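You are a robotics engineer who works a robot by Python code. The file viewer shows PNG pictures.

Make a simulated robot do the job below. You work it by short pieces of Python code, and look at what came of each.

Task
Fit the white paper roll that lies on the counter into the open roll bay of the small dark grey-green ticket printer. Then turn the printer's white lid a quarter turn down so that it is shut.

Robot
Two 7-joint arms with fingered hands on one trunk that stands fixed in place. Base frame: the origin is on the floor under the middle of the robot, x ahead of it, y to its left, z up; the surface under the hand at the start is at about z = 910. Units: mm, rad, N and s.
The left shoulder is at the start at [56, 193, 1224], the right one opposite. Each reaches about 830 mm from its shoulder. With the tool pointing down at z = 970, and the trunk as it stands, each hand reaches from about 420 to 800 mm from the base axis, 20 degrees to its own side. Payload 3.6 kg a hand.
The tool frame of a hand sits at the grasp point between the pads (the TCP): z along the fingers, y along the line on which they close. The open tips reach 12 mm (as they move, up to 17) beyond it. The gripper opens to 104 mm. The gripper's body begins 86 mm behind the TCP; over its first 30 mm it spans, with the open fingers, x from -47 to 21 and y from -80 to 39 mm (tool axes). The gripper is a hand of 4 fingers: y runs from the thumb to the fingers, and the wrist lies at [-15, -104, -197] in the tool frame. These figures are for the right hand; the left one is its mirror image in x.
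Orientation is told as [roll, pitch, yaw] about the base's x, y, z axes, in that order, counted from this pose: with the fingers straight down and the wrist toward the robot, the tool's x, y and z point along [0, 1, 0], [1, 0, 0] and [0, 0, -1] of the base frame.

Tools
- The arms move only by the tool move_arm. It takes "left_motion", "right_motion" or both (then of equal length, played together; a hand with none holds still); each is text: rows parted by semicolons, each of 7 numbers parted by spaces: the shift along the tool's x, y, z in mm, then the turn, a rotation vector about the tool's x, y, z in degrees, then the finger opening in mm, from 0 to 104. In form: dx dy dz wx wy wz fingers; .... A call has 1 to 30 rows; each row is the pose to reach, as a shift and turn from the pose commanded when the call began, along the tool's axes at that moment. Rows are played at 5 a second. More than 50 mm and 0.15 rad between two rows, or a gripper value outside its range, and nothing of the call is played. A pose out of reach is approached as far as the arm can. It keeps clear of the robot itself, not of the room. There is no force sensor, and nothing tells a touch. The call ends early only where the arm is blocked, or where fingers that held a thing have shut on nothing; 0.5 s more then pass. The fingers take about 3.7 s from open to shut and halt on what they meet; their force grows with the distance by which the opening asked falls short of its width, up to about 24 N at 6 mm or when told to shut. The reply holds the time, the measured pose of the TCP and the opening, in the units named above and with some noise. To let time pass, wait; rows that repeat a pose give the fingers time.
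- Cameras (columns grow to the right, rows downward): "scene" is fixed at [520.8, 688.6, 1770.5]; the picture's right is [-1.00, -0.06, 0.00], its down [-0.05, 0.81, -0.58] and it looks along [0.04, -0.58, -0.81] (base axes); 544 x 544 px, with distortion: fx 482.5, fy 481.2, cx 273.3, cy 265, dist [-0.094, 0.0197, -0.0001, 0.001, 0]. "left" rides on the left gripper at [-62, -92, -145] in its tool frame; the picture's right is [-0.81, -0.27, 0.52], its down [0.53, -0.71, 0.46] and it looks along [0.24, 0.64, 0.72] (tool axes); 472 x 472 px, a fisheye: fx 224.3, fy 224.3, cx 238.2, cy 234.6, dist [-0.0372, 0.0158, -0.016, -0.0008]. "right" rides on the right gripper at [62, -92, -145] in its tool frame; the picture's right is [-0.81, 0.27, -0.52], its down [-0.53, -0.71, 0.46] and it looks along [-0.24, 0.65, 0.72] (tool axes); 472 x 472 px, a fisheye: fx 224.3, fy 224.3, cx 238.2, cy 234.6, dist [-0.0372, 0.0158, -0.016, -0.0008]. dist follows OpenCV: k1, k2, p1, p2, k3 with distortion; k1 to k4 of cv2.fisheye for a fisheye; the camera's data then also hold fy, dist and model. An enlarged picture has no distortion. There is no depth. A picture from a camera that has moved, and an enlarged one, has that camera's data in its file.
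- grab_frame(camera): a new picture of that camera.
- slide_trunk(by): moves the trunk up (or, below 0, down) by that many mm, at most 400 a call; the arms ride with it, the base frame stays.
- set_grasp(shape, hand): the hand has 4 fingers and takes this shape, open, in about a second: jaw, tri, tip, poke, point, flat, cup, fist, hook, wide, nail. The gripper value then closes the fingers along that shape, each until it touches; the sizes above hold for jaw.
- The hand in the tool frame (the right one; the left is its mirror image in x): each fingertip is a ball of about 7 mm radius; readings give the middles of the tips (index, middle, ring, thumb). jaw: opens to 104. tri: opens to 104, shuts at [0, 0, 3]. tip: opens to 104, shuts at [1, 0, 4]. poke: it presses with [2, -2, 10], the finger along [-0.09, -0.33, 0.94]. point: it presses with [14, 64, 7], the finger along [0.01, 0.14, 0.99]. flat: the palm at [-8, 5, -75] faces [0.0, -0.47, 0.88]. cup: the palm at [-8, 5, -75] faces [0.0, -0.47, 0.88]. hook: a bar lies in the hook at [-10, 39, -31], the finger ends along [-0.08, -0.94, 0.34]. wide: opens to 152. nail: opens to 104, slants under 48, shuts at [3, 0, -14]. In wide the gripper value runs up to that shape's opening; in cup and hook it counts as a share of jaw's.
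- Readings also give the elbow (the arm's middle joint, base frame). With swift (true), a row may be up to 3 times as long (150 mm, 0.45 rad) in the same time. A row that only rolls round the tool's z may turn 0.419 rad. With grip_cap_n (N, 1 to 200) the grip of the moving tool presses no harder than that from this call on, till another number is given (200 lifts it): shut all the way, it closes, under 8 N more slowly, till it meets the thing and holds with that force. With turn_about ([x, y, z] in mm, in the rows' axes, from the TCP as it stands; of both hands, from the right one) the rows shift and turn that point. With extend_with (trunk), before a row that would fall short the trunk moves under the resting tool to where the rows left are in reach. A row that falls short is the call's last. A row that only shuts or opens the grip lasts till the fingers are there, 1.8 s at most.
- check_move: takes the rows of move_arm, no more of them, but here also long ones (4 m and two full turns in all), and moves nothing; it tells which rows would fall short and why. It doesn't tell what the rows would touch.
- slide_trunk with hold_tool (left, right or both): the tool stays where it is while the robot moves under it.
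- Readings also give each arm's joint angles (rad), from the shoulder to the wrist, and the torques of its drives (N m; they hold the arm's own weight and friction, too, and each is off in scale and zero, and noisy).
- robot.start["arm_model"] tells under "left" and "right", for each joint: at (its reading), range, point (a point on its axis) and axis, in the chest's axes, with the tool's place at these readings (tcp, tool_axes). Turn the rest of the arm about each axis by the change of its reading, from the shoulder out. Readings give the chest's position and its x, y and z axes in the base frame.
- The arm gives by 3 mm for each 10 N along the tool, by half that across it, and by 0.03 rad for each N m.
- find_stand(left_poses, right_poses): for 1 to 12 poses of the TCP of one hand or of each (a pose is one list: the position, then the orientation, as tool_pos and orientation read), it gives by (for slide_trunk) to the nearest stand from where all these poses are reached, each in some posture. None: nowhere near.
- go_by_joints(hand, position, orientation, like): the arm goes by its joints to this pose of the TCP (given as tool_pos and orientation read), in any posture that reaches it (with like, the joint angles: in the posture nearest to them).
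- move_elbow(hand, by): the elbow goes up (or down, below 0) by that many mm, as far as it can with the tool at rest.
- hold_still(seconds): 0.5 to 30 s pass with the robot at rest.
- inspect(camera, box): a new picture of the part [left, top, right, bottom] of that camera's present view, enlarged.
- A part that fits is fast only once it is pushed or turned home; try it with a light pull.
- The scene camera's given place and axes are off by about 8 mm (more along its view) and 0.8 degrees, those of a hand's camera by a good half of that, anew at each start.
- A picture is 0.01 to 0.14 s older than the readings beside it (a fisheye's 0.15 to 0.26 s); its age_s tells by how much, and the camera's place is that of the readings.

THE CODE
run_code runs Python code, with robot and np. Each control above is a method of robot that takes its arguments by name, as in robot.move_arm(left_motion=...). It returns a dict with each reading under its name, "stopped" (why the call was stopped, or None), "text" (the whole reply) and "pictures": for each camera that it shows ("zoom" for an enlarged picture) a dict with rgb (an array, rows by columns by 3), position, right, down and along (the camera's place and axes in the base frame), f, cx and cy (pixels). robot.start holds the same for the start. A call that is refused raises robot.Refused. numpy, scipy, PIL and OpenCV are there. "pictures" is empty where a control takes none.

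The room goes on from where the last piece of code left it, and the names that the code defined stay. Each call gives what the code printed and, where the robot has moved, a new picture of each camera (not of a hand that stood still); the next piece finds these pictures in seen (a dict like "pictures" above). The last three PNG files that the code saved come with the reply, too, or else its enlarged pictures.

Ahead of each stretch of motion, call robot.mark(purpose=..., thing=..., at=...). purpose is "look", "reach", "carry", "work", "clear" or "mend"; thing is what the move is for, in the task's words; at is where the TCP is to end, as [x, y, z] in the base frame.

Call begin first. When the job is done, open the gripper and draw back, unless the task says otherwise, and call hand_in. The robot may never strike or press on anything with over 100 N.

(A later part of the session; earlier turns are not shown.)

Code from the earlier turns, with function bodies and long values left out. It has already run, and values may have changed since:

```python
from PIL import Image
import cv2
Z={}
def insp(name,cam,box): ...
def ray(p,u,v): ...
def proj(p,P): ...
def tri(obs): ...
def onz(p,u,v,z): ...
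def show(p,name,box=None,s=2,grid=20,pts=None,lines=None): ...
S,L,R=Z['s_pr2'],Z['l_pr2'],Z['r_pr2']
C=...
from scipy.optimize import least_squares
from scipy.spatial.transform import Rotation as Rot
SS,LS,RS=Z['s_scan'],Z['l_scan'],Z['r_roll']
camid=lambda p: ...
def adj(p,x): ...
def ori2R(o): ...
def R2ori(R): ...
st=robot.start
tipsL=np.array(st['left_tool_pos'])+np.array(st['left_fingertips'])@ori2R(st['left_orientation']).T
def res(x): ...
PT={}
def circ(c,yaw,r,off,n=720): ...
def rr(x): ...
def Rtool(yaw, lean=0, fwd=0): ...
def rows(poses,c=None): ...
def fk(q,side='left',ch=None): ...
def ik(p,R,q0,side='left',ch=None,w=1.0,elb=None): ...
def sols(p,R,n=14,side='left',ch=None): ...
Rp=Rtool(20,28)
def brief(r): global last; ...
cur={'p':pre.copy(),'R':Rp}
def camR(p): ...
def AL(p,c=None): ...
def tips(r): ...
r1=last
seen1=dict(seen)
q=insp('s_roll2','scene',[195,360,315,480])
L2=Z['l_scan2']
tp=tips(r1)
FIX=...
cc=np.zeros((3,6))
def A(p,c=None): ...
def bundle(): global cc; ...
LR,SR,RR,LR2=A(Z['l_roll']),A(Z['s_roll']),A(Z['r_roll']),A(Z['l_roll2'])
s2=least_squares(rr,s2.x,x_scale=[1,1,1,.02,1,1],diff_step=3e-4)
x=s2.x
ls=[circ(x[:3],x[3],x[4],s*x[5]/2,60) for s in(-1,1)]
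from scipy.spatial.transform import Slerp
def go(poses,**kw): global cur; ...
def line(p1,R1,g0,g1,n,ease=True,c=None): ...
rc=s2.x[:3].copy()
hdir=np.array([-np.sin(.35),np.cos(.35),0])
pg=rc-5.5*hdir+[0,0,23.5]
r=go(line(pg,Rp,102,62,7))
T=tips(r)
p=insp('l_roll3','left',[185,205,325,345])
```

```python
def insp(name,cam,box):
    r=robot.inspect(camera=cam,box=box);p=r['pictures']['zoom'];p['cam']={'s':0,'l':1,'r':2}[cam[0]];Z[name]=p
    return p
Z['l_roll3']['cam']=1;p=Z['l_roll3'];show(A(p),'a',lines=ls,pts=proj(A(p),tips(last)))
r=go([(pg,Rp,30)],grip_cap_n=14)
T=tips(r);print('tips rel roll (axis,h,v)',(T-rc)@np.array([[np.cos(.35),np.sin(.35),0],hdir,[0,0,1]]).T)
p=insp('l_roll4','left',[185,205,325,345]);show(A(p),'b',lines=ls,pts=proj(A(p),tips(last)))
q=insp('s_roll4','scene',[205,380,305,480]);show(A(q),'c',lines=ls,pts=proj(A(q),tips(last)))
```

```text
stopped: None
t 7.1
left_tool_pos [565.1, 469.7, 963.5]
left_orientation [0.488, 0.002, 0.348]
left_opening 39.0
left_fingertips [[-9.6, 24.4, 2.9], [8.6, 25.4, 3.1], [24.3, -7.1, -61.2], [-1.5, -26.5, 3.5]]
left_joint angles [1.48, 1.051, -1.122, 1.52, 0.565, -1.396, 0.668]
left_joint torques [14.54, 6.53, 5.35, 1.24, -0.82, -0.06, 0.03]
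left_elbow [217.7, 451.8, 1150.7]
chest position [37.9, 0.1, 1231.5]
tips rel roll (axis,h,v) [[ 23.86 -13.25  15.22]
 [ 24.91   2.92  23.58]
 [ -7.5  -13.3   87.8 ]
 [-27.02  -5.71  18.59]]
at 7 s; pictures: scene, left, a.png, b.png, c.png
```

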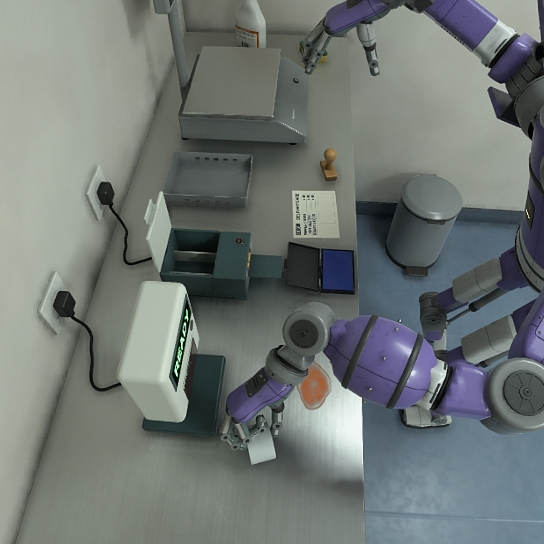

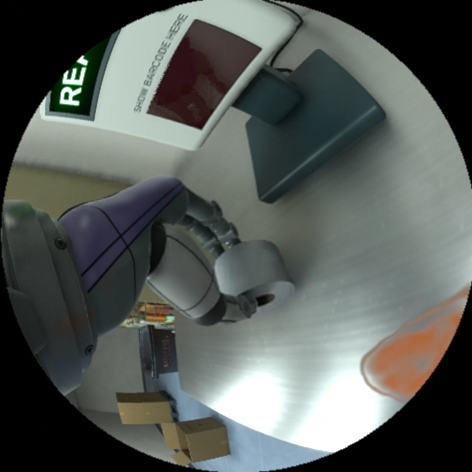

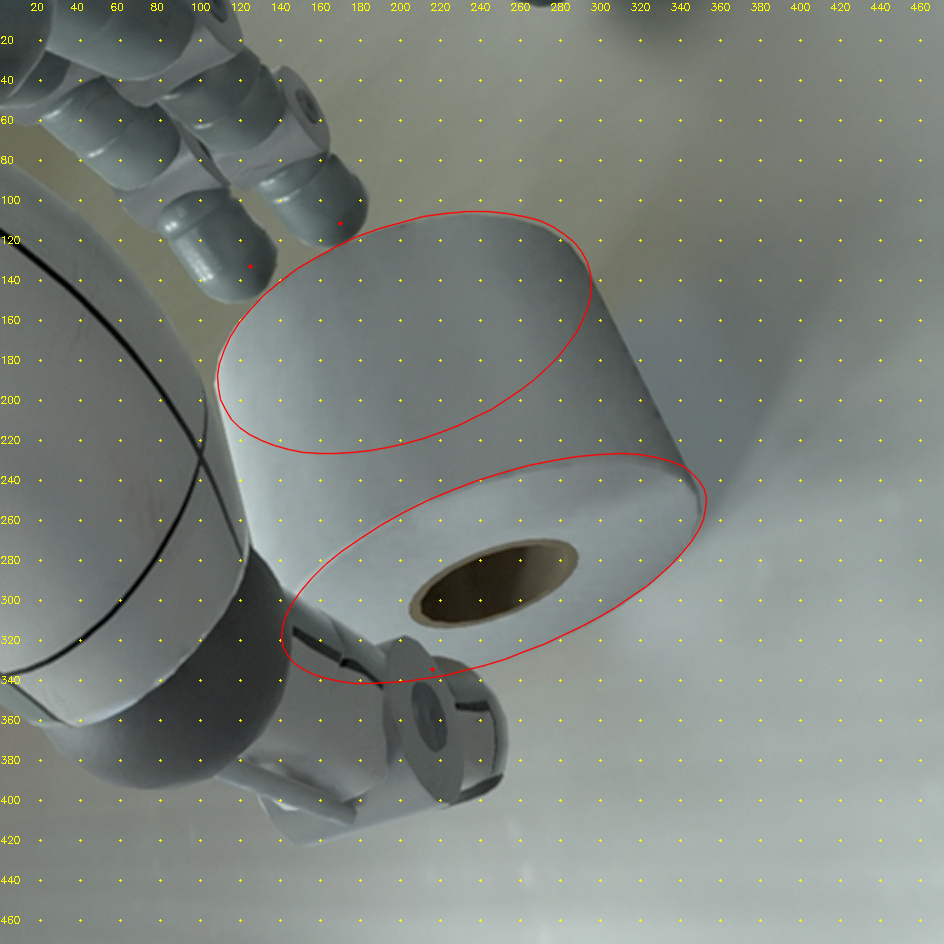

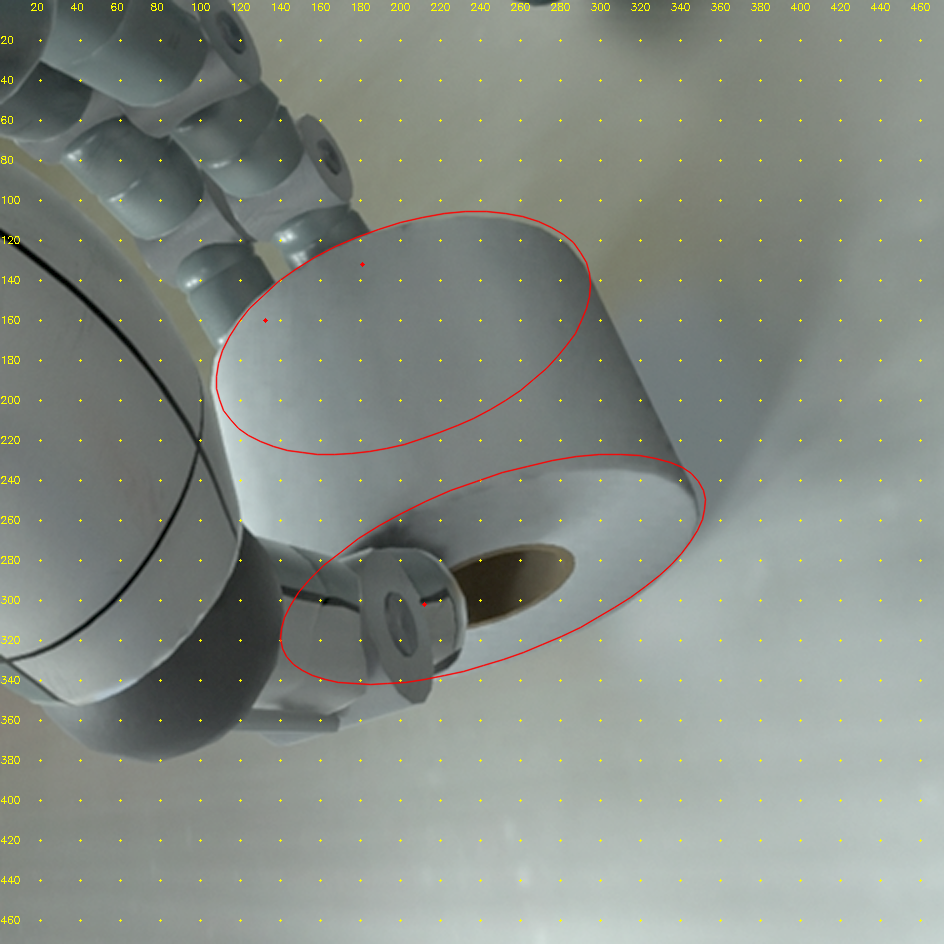

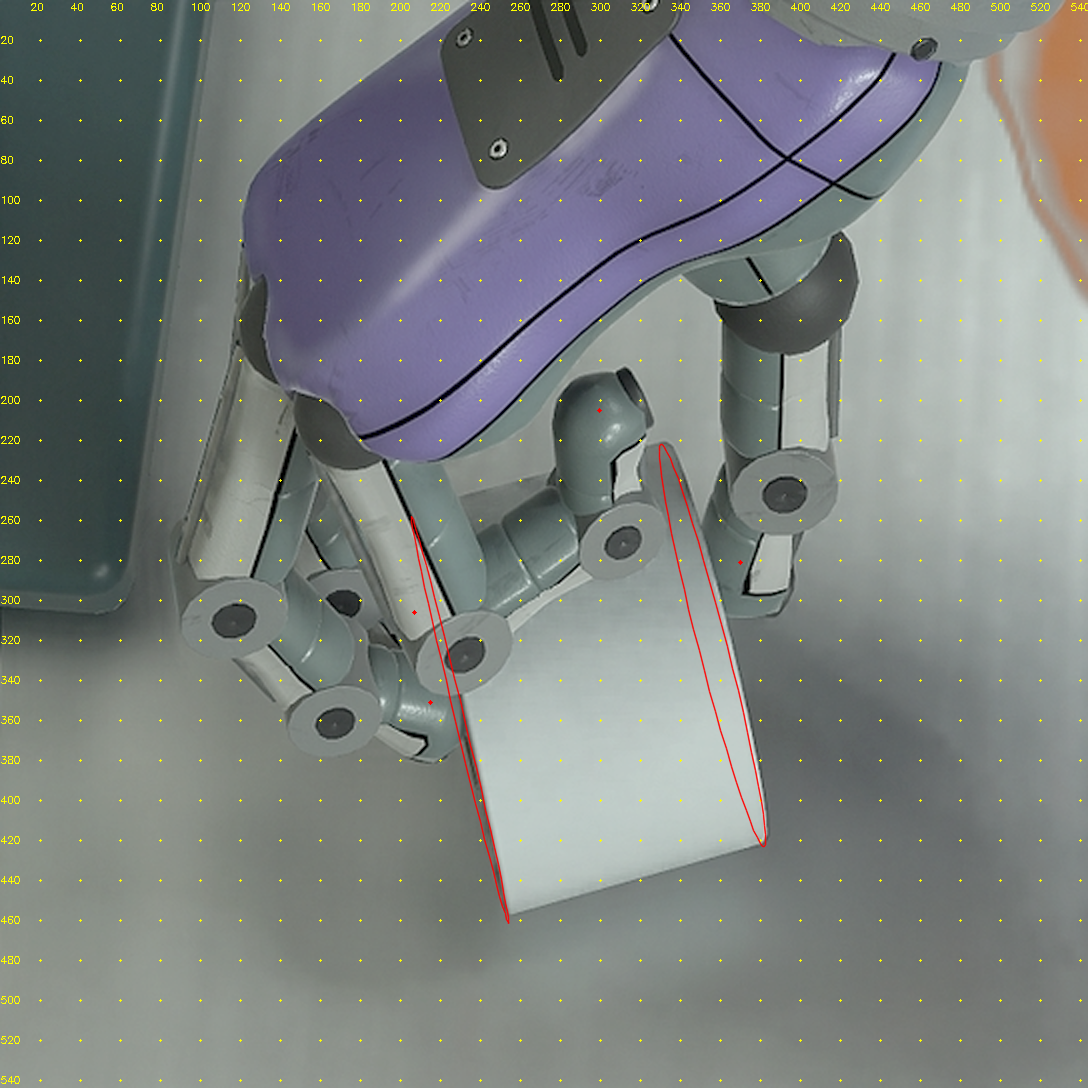

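```python
from math import comb
def bez(P,t):
    P=np.array(P,float);n=len(P)-1;return sum(comb(n,i)*t**i*(1-t)**(n-i)*P[i] for i in range(n+1))
def path(ctrl,R1,g0,g1,n,r0=0,r1=1,c=None):
    c=c or cur;ts=np.linspace(0,1,400);Q=np.array([bez([c['p']]+list(ctrl),t) for t in ts])
    d=np.r_[0,np.cumsum(np.linalg.norm(np.diff(Q,axis=0),axis=1))];d/=d[-1];sl=Slerp([0,1],Rot.from_matrix([c['R'],R1]));out=[]
    for i in range(1,n+1):
        t=i/n;s=0.3*t+0.7*t*t*(3-2*t);u=np.clip((t-r0)/(r1-r0),0,1);u=0.5*u+0.5*u*u*(3-2*u)
        out.append((np.array([np.interp(s,d,Q[:,k]) for k in range(3)]),sl(u).as_matrix(),g0+(g1-g0)*t))
    return out
def boxd(P,lo,hi):return np.linalg.norm(np.maximum(0,np.maximum(np.array(lo)-P,P-np.array(hi))),axis=-1).min()
HB=np.array([[a,b,c] for a in(-24,47) for b in(-80,0,74) for c in(-129,-60,-20)]+[[-62,-92,-145],[15,-104,-197]],float)
Rb=Rtool(-90,28);ph=np.array([716,119,1058.])
carry=path([[565,470,1075],[520,380,1085],[530,130,1090],[680,119,1090],ph],Rb,30,30,22,r0=.08,r1=.95)
q=np.array(last['left_joint angles'])
for p,R,g in carry:
    H=p+HB@R.T;q,e=ik(p,R,q)
    print(p.round(),round(boxd(H,[679,308,910],[750,472,1177])),round(boxd(H,[783,60,910],[800,178,1112])),q,round(e,1))
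r=robot.check_move(left_motion=rows(carry+[([720,119,1020],Rb,30),([722,119,968],Rb,30)]));print(r['text'])
```

```text
[565. 470. 974.] 16 269 [ 1.5   1.05 -1.12  1.53  0.57 -1.42  0.65] 0.0
[565. 469. 986.] 18 267 [ 1.51  1.06 -1.11  1.55  0.59 -1.43  0.63] 0.0
[ 563.  465. 1002.] 23 261 [ 1.53  1.09 -1.1   1.6   0.62 -1.42  0.58] 0.0
[ 560.  456. 1019.] 30 251 [ 1.55  1.13 -1.08  1.66  0.66 -1.42  0.52] 0.0
[ 557.  441. 1035.] 40 240 [ 1.57  1.15 -1.07  1.72  0.7  -1.42  0.47] 0.0
[ 553.  421. 1048.] 51 227 [ 1.58  1.17 -1.06  1.79  0.74 -1.41  0.42] 0.0
[ 551.  397. 1059.] 52 217 [ 1.59  1.18 -1.05  1.86  0.78 -1.4   0.37] 0.0
[ 550.  370. 1066.] 50 210 [ 1.61  1.17 -1.04  1.91  0.83 -1.38  0.31] 0.0
[ 551.  341. 1072.] 48 200 [ 1.62  1.15 -1.04  1.95  0.87 -1.36  0.25] 0.0
[ 554.  312. 1077.] 44 190 [ 1.63  1.12 -1.04  1.96  0.91 -1.33  0.18] 0.0
[ 560.  282. 1080.] 56 170 [ 1.64  1.08 -1.04  1.96  0.95 -1.3   0.09] 0.0
[ 568.  253. 1082.] 85 148 [ 1.66  1.03 -1.04  1.94  1.   -1.26 -0.  ] 0.0
[ 579.  225. 1084.] 98 132 [ 1.67  0.97 -1.05  1.89  1.05 -1.22 -0.12] 0.0
[ 592.  199. 1084.] 109 122 [ 1.68  0.91 -1.05  1.82  1.11 -1.18 -0.25] 0.0
[ 608.  176. 1084.] 95 111 [ 1.69  0.84 -1.05  1.73  1.19 -1.15 -0.4 ] 0.0
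[ 626.  157. 1082.] 85 99 [ 1.71  0.76 -1.05  1.61  1.26 -1.13 -0.56] 0.0
[ 645.  141. 1080.] 85 86 [ 1.72  0.69 -1.04  1.47  1.35 -1.12 -0.75] 0.0
[ 664.  131. 1077.] 93 72 [ 1.73  0.61 -1.03  1.32  1.43 -1.13 -0.94] 0.0
[ 682.  124. 1073.] 101 60 [ 1.75  0.53 -1.01  1.15  1.49 -1.15 -1.13] 0.0
[ 697.  120. 1068.] 106 51 [ 1.77  0.45 -0.99  0.97  1.55 -1.18 -1.3 ] 0.0
[ 709.  119. 1063.] 109 42 [ 1.79  0.38 -0.98  0.81  1.59 -1.21 -1.45] 0.0
[ 716.  119. 1058.] 109 35 [ 1.8   0.35 -0.98  0.73  1.59 -1.21 -1.5 ] 0.0
every row is in reach
left fingertips at the last pose, as now bent (base frame): [[715.0, 94.0, 961.0], [731.0, 93.0, 970.0], [715.0, 126.0, 1034.0], [723.0, 145.0, 965.0]]
at 7 s; pictures: scene
```

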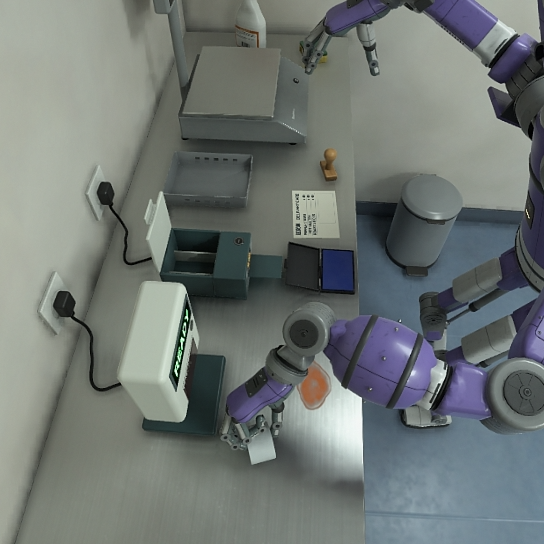

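```python
rg_=last;roll_t=ori2R(rg_['left_orientation']).T@(rc-np.array(rg_['left_tool_pos']));print(roll_t)
ph=np.array([720,119,1055.])
carry=path([[565,470,1075],[520,380,1085],[530,130,1090],[690,119,1090],ph],Rb,30,30,22,r0=.08,r1=.95)
robot.mark(purpose='carry',thing='white paper roll',at=[722,119,971])
r=go(carry);r2=r
def rollmodel(r):
    Rt=ori2R(r['left_orientation']);c=np.array(r['left_tool_pos'])+Rt@roll_t;t=np.linspace(0,2*np.pi,60)[:,None]
    return [c+Rt[:,1]*s*20.5+31*(np.cos(t)*Rt[:,0]+np.sin(t)*Rt[:,2]) for s in(-1,1)]
prl=[[PT[k] for k in('BR','BL','FL','FR','BR')],[PT['jL'],PT['jR']],[PT['gL'],PT['gL']-[98,0,0]],[PT['gR'],PT['gR']-[98,0,0]]]
p=insp('l_b1','left',[190,130,400,340]);show(A(p),'a',lines=rollmodel(r)+prl)
q=insp('s_b1','scene',[140,185,260,305]);show(A(q),'b',lines=rollmodel(r)+prl,pts=proj(A(q),tips(last)))
```

```text
[-5.1   0.55 22.58]
stopped: None
t 11.9
left_tool_pos [720.2, 117.5, 1055.0]
left_orientation [0.487, -0.002, -1.569]
left_opening 38.0
left_fingertips [[-9.6, 24.4, 2.9], [9.8, 26.3, 3.5], [24.9, -4.5, -65.3], [0.4, -26.3, 3.5]]
left_joint angles [1.812, 0.328, -0.995, 0.677, 1.616, -1.196, -1.532]
left_joint torques [20.99, 0.46, 3.54, 3.11, 0.41, 0.31, -0.02]
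left_elbow [358.9, 270.8, 1191.0]
chest position [37.1, -1.2, 1233.1]
at 12 s; pictures: scene, left, a.png, b.png
```

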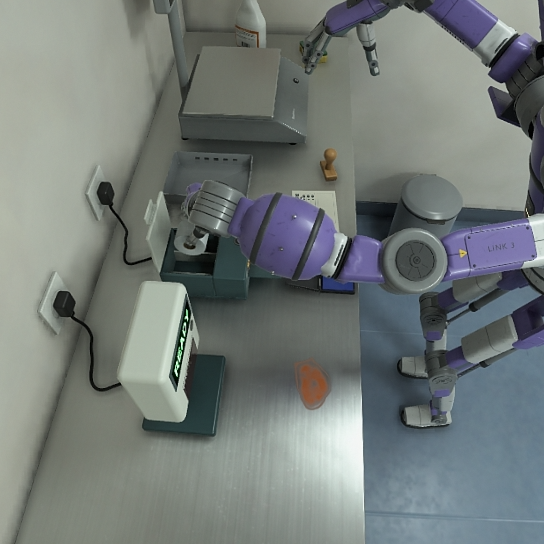

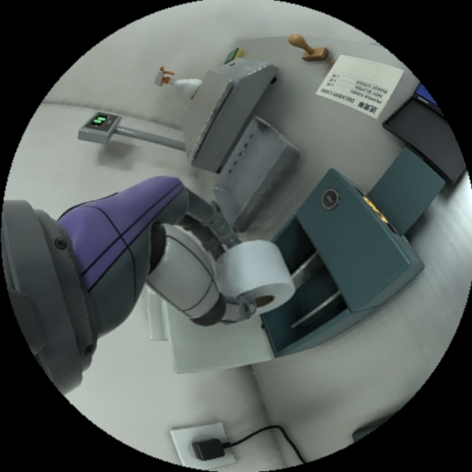

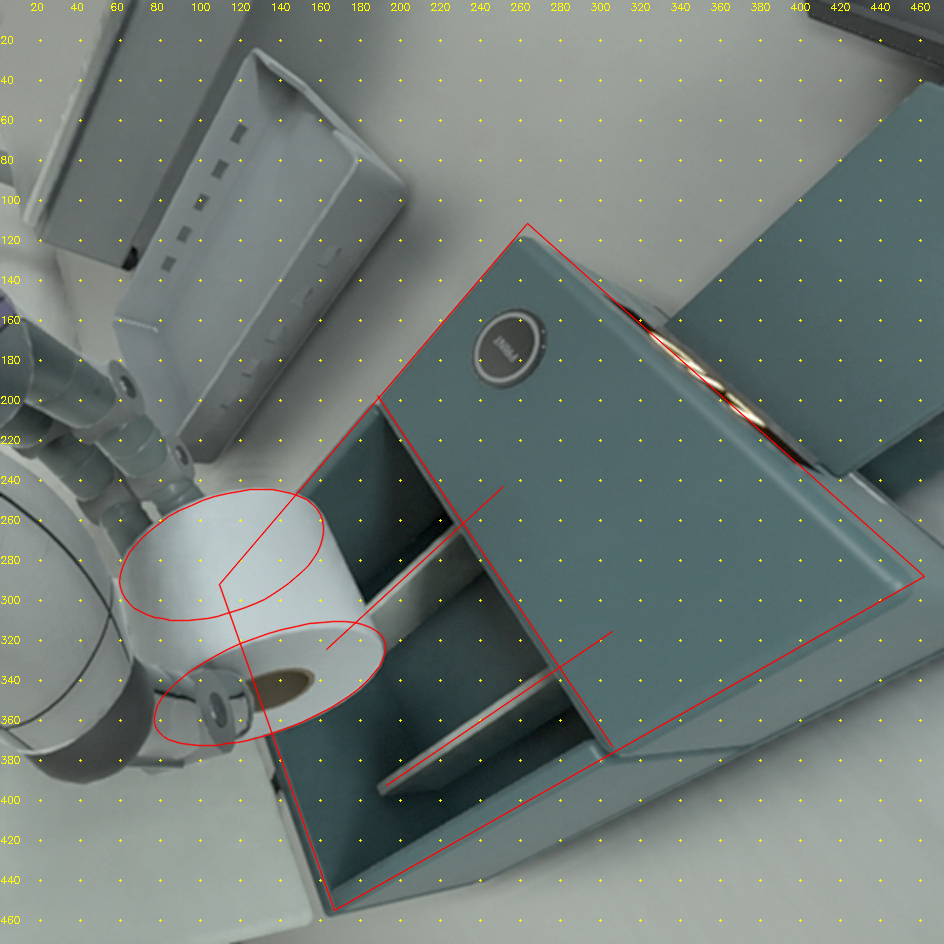

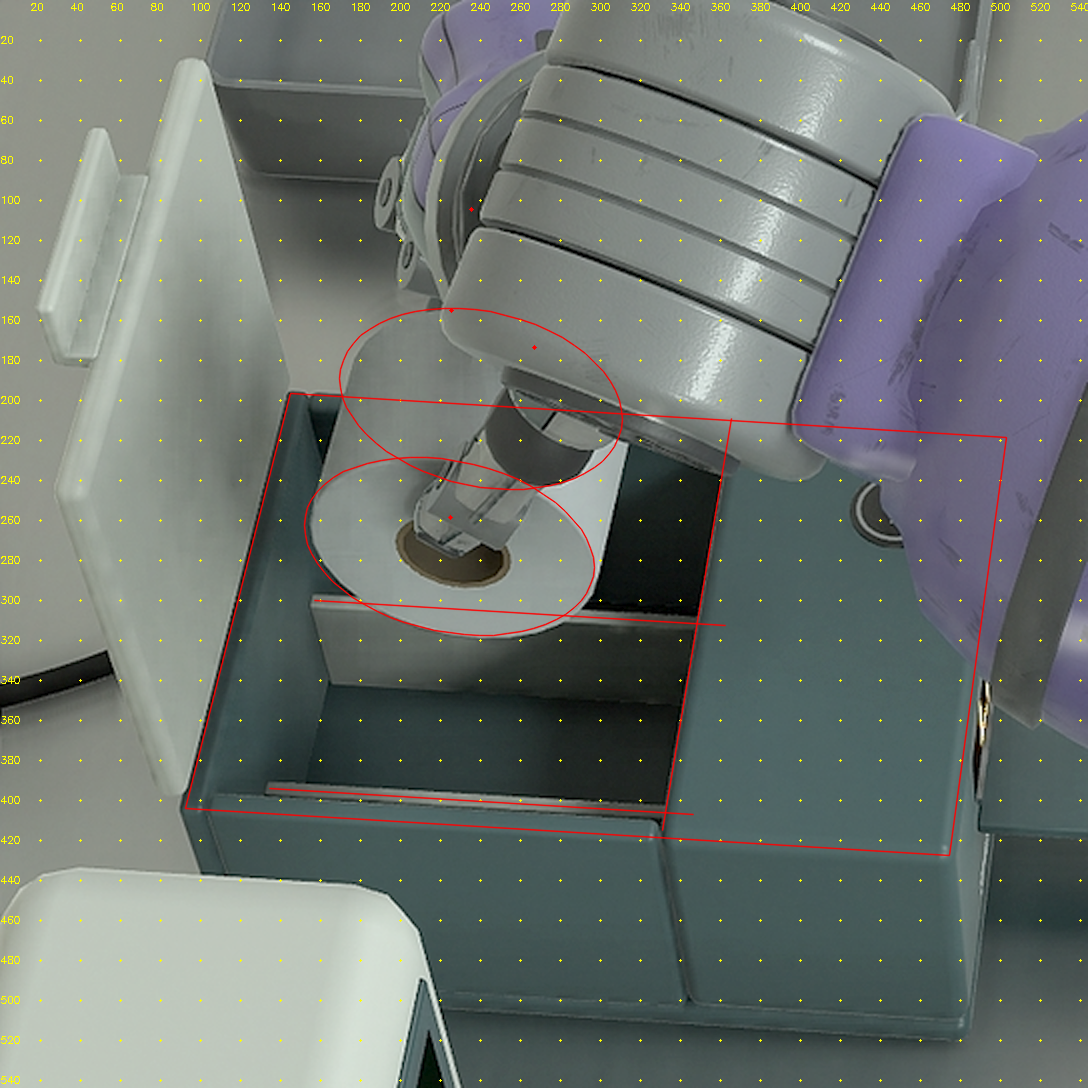

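```python
LB=Z['l_b1']
C['btn'].append((LB,254.5,174));C['gL'].append((LB,190,395));C['BL'].append((LB,165,457));C['FR'].append((LB,262,116));C['FL'].append((LB,456,293));C['jR'].append((LB,188,201))
bundle()
def ony(p,u,v,y):
    o,d=ray(A(p),u,v);return o+d*(y-o[1])/d[1]
yg=PT['gR'][1]+1.7
for o in[(LB,193,326),(LB,246,283),(S,165,342),(S,339,352),(L,174,227),(L,212,255)]:print(ony(*o,yg))
for o in[(Z['r_pr2'],301,213),(Z['r_pr2'],254,253)]:print(ony(*o,PT['gL'][1]-1.7))
for u,v in[(184,305),(229,264),(190,395),(277,335)]:print(onz(A(LB),u,v,PT['gL'][2]))
p=insp('r_b1','right',[80,110,200,230]);show(A(p),'a',lines=rollmodel(r2)+prl,pts=proj(A(p),tips(last)))
p=insp('l_lid1','left',[130,260,300,430]);show(A(p),'b',lines=prl+[[PT['lidL'],PT['lidR']],[PT['tabL'],PT['tabR']]])
```

```text
[[-3.68  5.36  1.89]
 [ 0.04 -2.2   0.13]
 [ 4.99 -1.27 -9.12]] [[ -2.27  -5.94 -10.96]
 [-10.47  -4.27  -5.11]
 [  1.15  -0.08   1.29]] 30.696496843573605
BR [786.2  60.1 986.1] [0.1, 0.1, 0.2]
BL [785.6 178.4 986.6] [0.9, 0.7, 0.4, 0.3]
FR [617.8  61.  986.4] [0.3, 0.5, 0.2, 0.3]
FL [618.2 177.5 986.1] [0.0, 0.1, 0.2, 0.2]
btn [640.   84.7 987.7] [0.1, 0.4, 0.2, 0.4]
gR [780.6  92.5 948.8] [0.2, 0.5, 0.3]
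gL [780.4 146.5 949.1] [0.4, 0.6, 0.2, 0.6]
bFL [617.5 178.1 910.8] [0.5, 0.6, 0.3]
jL [680.7 177.2 988.1] [0.7, 0.5, 0.5]
jR [682.1  60.2 986.5] [0.1, 0.5, 0.2, 0.4]
dtl [616.3 149.  980.6] [0.1, 0.1]
dtr [616.1  89.3 981.3] [0.2, 0.2]
dbl [616.4 148.7 964.2] [0.4, 0.4]
dbr [616.1  88.4 965.3] [0.4, 0.4]
trayL [548.7 146.1 951.7] [0.2, 0.1, 0.3]
lidL [ 787.1  178.6 1097.1] [0.4, 1.2, 0.9]
lidR [ 787.1   60.7 1096.9] [0.5, 1.4, 1.1]
tabL [ 797.1  143.7 1111.3] [0.5, 0.8, 0.5]
tabR [ 797.1   94.9 1111.2] [0.2, 0.2, 0.3]
gRfloor [781.8  93.3 915.9] [0.1, 0.1]
sc_tr [ 681.1  324.3 1160.6] [0.3, 1.7, 1.5]
sc_br [ 681.   324.9 1105.3] [1.2, 0.5, 0.6, 0.3]
sc_btn [ 680.1  338.1 1087.7] [0.3, 0.5, 0.5, 0.2]
sc_wtr [ 680.8  345.6 1059.4] [0.3, 0.4, 0.8, 0.6]
sc_wbr [ 680.   345.1 1009.1] [1.1, 0.7, 0.6, 0.8]
sc_wbl [ 680.4  435.6 1008. ] [0.3, 0.3, 0.2]
sc_tl [ 680.6  456.4 1162. ] [0.2, 0.2]
core [544.7 469.  939.8] [0.2, 0.3, 0.4]
sc_wtl [ 680.8  435.6 1059.1] [0.3, 0.5, 0.7]
[775.19  94.2  918.71]
[715.07  94.2  916.65]
[781.44  94.2  917.09]
[696.24  94.2  917.86]
[779.99  94.2  918.02]
[735.61  94.2  919.79]
[785.62 144.81 913.23]
[731.51 144.81 916.68]
[750.64  91.76 949.08]
[701.3   91.91 949.08]
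[781.22 146.2  949.08]
[700.38 145.63 949.08]
at 12 s; pictures: a.png, b.png
```

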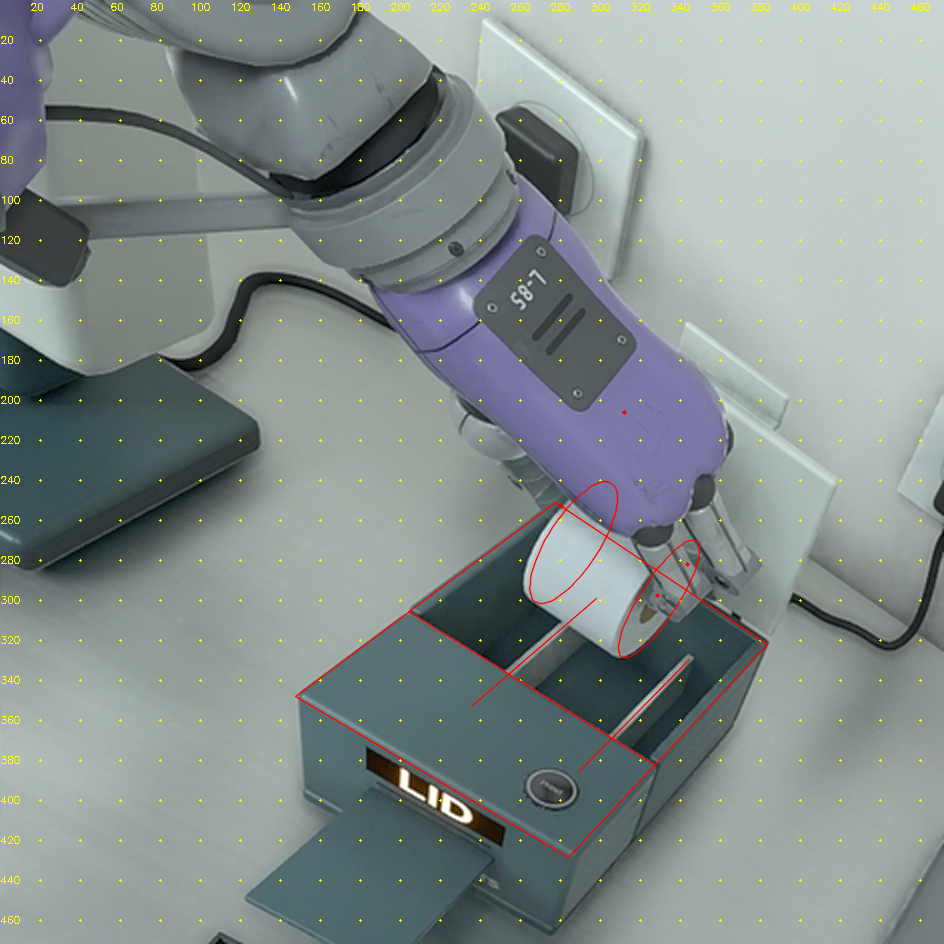

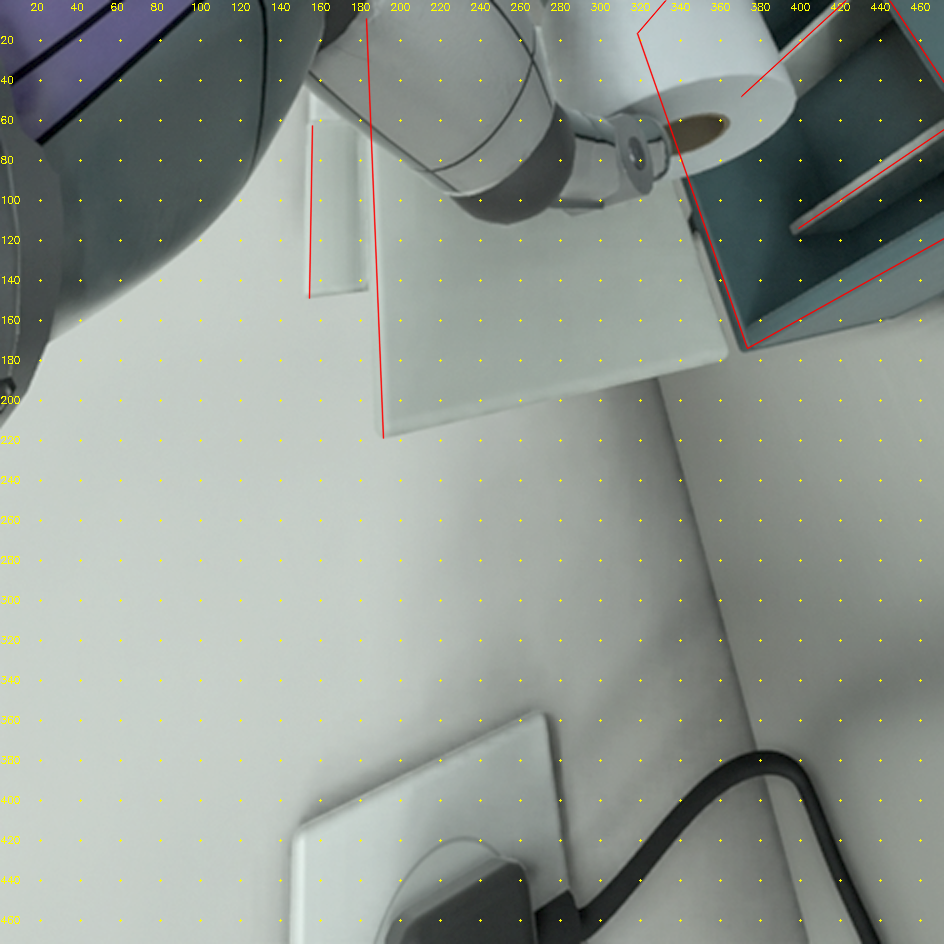

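```python
def ontoolx(p,r,u,v,x):
    Rt=ori2R(r['left_orientation']);o,d=ray(A(p),u,v);o=Rt.T@(o-np.array(r['left_tool_pos']));d=Rt.T@d;return o+d*(x-o[0])/d[0]
J={'iDIP':ontoolx(Z['l_roll4'],rg_,164,78,-16.5)+[7.5,0,0],'iPIP':ontoolx(Z['l_roll4'],rg_,116,17,-16.5)+[7.5,0,0],
'tIP':ontoolx(Z['l_roll4'],rg_,201,312,-9.5)+[8,0,0],
'mDIP':ontoolx(Z['s_roll4'],rg_,167,362,16.5)-[7.5,0,0],'mPIP':ontoolx(Z['s_roll4'],rg_,117,310,17.5)-[7.5,0,0],
'rPIP':ontoolx(Z['s_roll4'],rg_,232,327,35)-[7.5,0,0],'rDIP':ontoolx(Z['s_roll4'],rg_,311,271,33)-[7.5,0,0]}
for k,v in J.items():print(k,v,np.array([722,119.7,971])+Rb@v)
print('inner wall',onz(A(S),160,205,985),onz(A(S),360,217,985))
```

```text
iDIP [ -9.    31.72 -13.46] [707.73  87.98 978.66]
iPIP [ -9.    42.24 -33.16] [698.49  77.46 996.05]
tIP [ -1.5  -38.11 -22.11] [710.29 157.81 989.82]
mDIP [ 9.   40.85 -6.09] [727.09  78.85 980.61]
mPIP [ 10.    51.63 -33.35] [ 715.17   68.07 1005.14]
rPIP [ 27.5   20.15 -32.36] [ 731.09   99.55 1012.48]
rDIP [ 25.5   -5.72 -43.23] [ 724.22  125.42 1021.14]
inner wall [778.45  63.99 985.  ] [684.19  63.99 985.  ]
at 12 s; pictures: none, as the robot has not moved
```

```python
pb=np.array([723,121.0,970.5])
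robot.mark(purpose='carry',thing='white paper roll',at=pb.tolist())
zs=[1046,1033,1018,1004,992,983,976,972.5,970.5]
ps=[(np.array([720+3*min(1,(i+1)/3),119+2*min(1,(i+1)/2),z]),Rb,30) for i,z in enumerate(zs)]
r=go(ps);r3=r
p=insp('l_b2','left',[170,170,370,370]);show(A(p),'a',lines=rollmodel(r)+prl)
q=insp('s_b2','scene',[140,185,260,305]);show(A(q),'b',lines=rollmodel(r)+prl,pts=proj(A(q),tips(last)))
p=insp('r_b2','right',[90,150,175,235]);show(A(p),'c',grid=0)
```

```text
stopped: None
t 14.1
left_tool_pos [722.3, 121.6, 970.8]
left_orientation [0.492, -0.002, -1.569]
left_opening 36.5
left_fingertips [[-8.2, 24.4, 4.1], [9.8, 26.3, 3.5], [24.9, -4.5, -65.3], [0.4, -26.3, 3.5]]
left_joint angles [1.693, 0.276, -0.955, 0.555, 1.606, -1.1, -1.695]
left_joint torques [20.05, 0.53, 2.46, 3.65, 0.36, 0.04, -0.02]
left_elbow [353.3, 258.0, 1159.7]
chest position [36.7, -0.9, 1233.1]
at 14 s; pictures: scene, left, a.png, b.png, c.png
```

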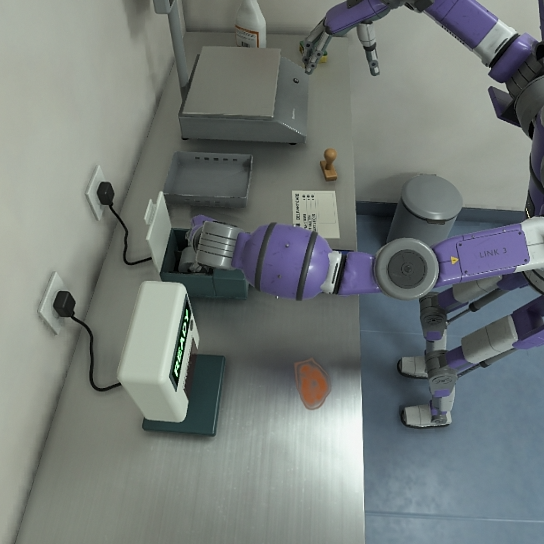

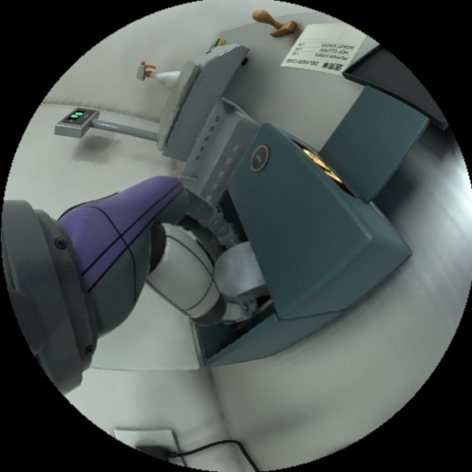

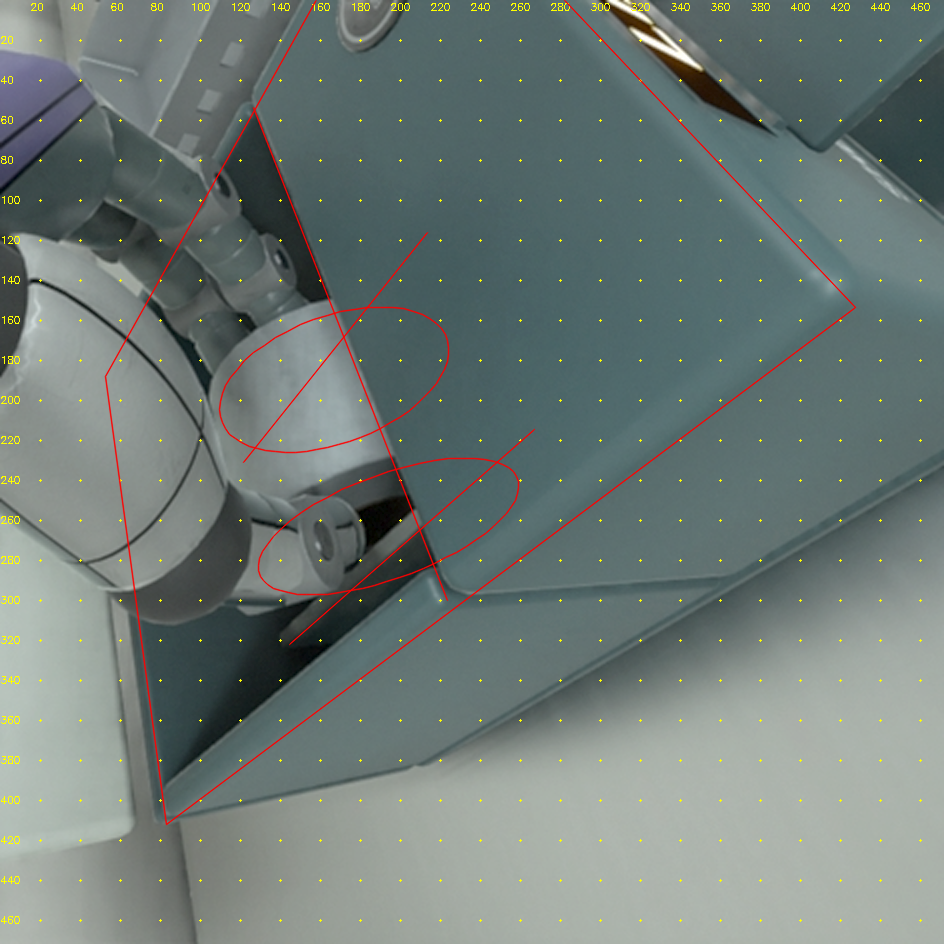

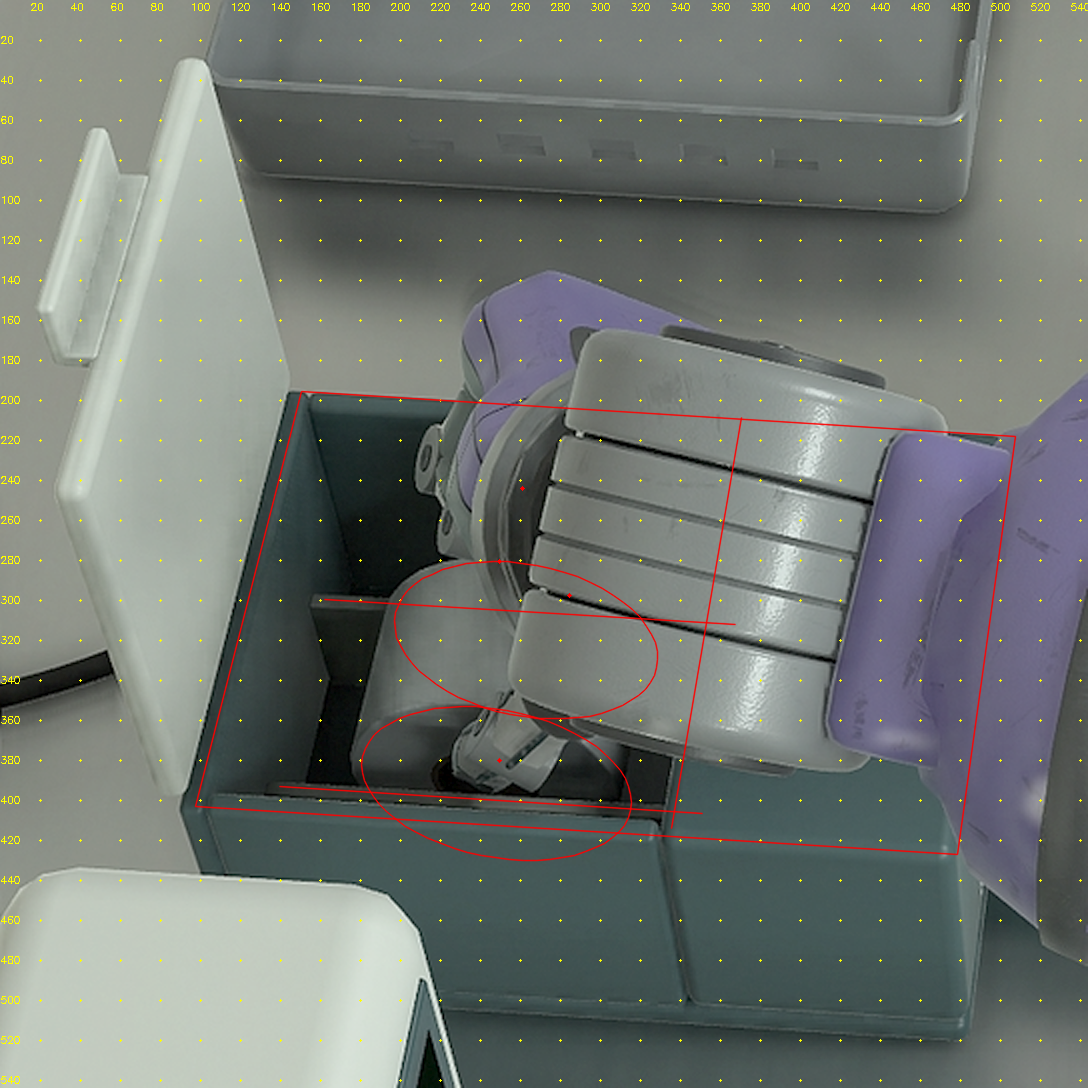

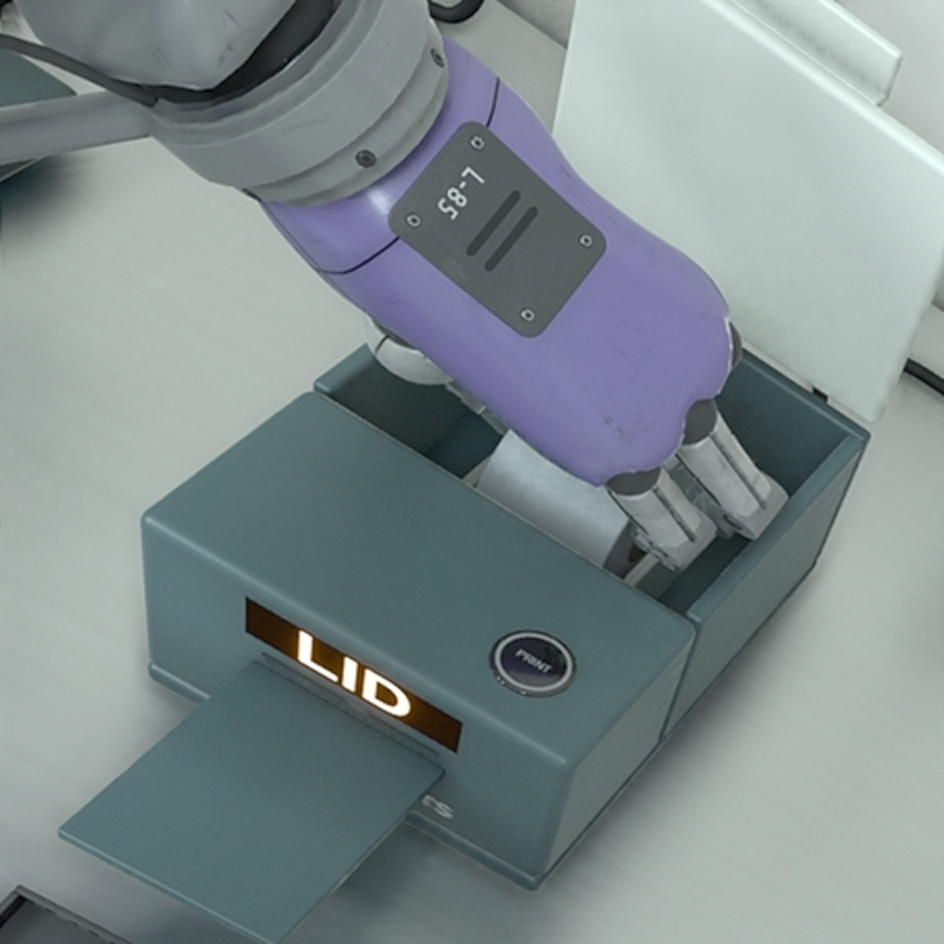

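```python
LL=Z['l_lid1'];R_=Z['r_pr2']
def T3(o):
    X,e=tri([(A(p),u,v) for p,u,v in o]);return X.round(1),e
print('lid bottom L inner',T3([(S,91,395),(L,46,222),(R_,272,102),(LL,364,178)]))
print('lid bottom R inner',T3([(S,145,188),(L,204,112),(R_,436,211)]))
print('lid top L inner',T3([(S,41,248),(LL,192,218)]))
for n,uv in dict(top_out=(27,245),top_in=(41,248),bot_out=(80,394),bot_in=(91,396)).items():print(n,ony(S,*uv,178.4))
for n,uv in dict(tab_top_out=(18,154),tab_top_in=(27,155),tab_bot_out=(28,180),stem_in=(48,178)).items():print(n,ony(S,*uv,143.7))
for n,uv in dict(tab_top_out=(45,64),tab_top_in=(54,65),stem_in=(74,87)).items():print(n,ony(S,*uv,95))
print('tab L',T3([(S,27,155),(LL,153.5,149)]))
print('wall',onz(A(LL),330,190,910),onz(A(LL),400,460,910))
sc0=dict(st['pictures']['scene'],cam=0)
print('plug',T3([(sc0,106,192),(Z['l_pr'],118,100)]))
a=r2['pictures']['left']['rgb'][215:335,190:310];b=r3['pictures']['left']['rgb'][215:335,190:310]
Image.fromarray(cv2.resize(np.hstack([a,b]),None,fx=5,fy=5,interpolation=cv2.INTER_CUBIC)).save('a.png')
```

```text
lid bottom L inner (array([785.3, 178.3, 992.6]), [0.4, 0.5, 0.7, 1.0])
lid bottom R inner (array([784.9,  60.6, 993.3]), [0.4, 0.5, 0.1])
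lid top L inner (array([ 784.6,  179.1, 1097.2]), [0.3, 0.3])
top_out [ 790.35  178.4  1097.1 ]
top_in [ 785.04  178.4  1095.71]
bot_out [789.7  178.4  993.48]
bot_in [785.06 178.4  992.47]
tab_top_out [ 799.03  143.7  1111.05]
tab_top_in [ 795.45  143.7  1110.76]
tab_bot_out [ 798.46  143.7  1095.09]
stem_in [ 789.82  143.7  1097.12]
tab_top_out [ 799.12   95.   1111.4 ]
tab_top_in [ 795.42   95.   1111.11]
stem_in [ 789.64   95.   1098.33]
tab L (array([ 794.9,  144.6, 1112. ]), [0.1, 0.1])
wall [943.47 158.27 910.  ] [946.81 327.52 910.  ]
plug (array([ 925.4,   17.7, 1044.1]), [1.7, 1.7])
Traceback (most recent call last):
  File "code21", line 15, in <module>
    a=r2['pictures']['left']['rgb'][215:335,190:310];b=r3['pictures']['left']['rgb'][215:335,190:310]
      ~~~~~~~~~~~~~~^^^^^^^^
KeyError: 'left'
at 14 s; pictures: none, as the robot has not moved
```

```python
pu=np.array([717,120,1035.])
robot.mark(purpose='clear',thing='white paper roll',at=pu.tolist())
ps=[(pb,Rb,54)]+[(np.array(p,float),Rb,54) for p in([723,121,978],[722,121,993],[720,120.5,1014],pu)]
r=go(ps);r4=r
prl=[[PT[k] for k in('BR','BL','FL','FR','BR')],[PT['gL'],PT['gL']-[98,0,0]],[PT['gR'],PT['gR']-[98,0,0]]]
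p=insp('l_b3','left',[190,180,370,360]);show(A(p),'a',lines=rollmodel(r3),grid=0)
q=insp('s_b3','scene',[140,185,260,305]);show(A(q),'b',lines=rollmodel(r3),grid=0)
```

```text
stopped: None
t 16.6
left_tool_pos [715.6, 119.4, 1033.6]
left_orientation [0.491, -0.001, -1.567]
left_opening 54.4
left_fingertips [[-10.1, 33.6, 4.6], [8.9, 34.2, 3.3], [24.4, -7.4, -55.7], [1.0, -34.8, 2.8]]
left_joint angles [1.766, 0.363, -1.016, 0.74, 1.627, -1.155, -1.524]
left_joint torques [20.37, 0.08, 3.75, 2.96, 0.43, 0.12, -0.02]
left_elbow [353.2, 280.4, 1178.8]
chest position [37.0, -1.0, 1232.9]
at 17 s; pictures: scene, left, a.png, b.png
```

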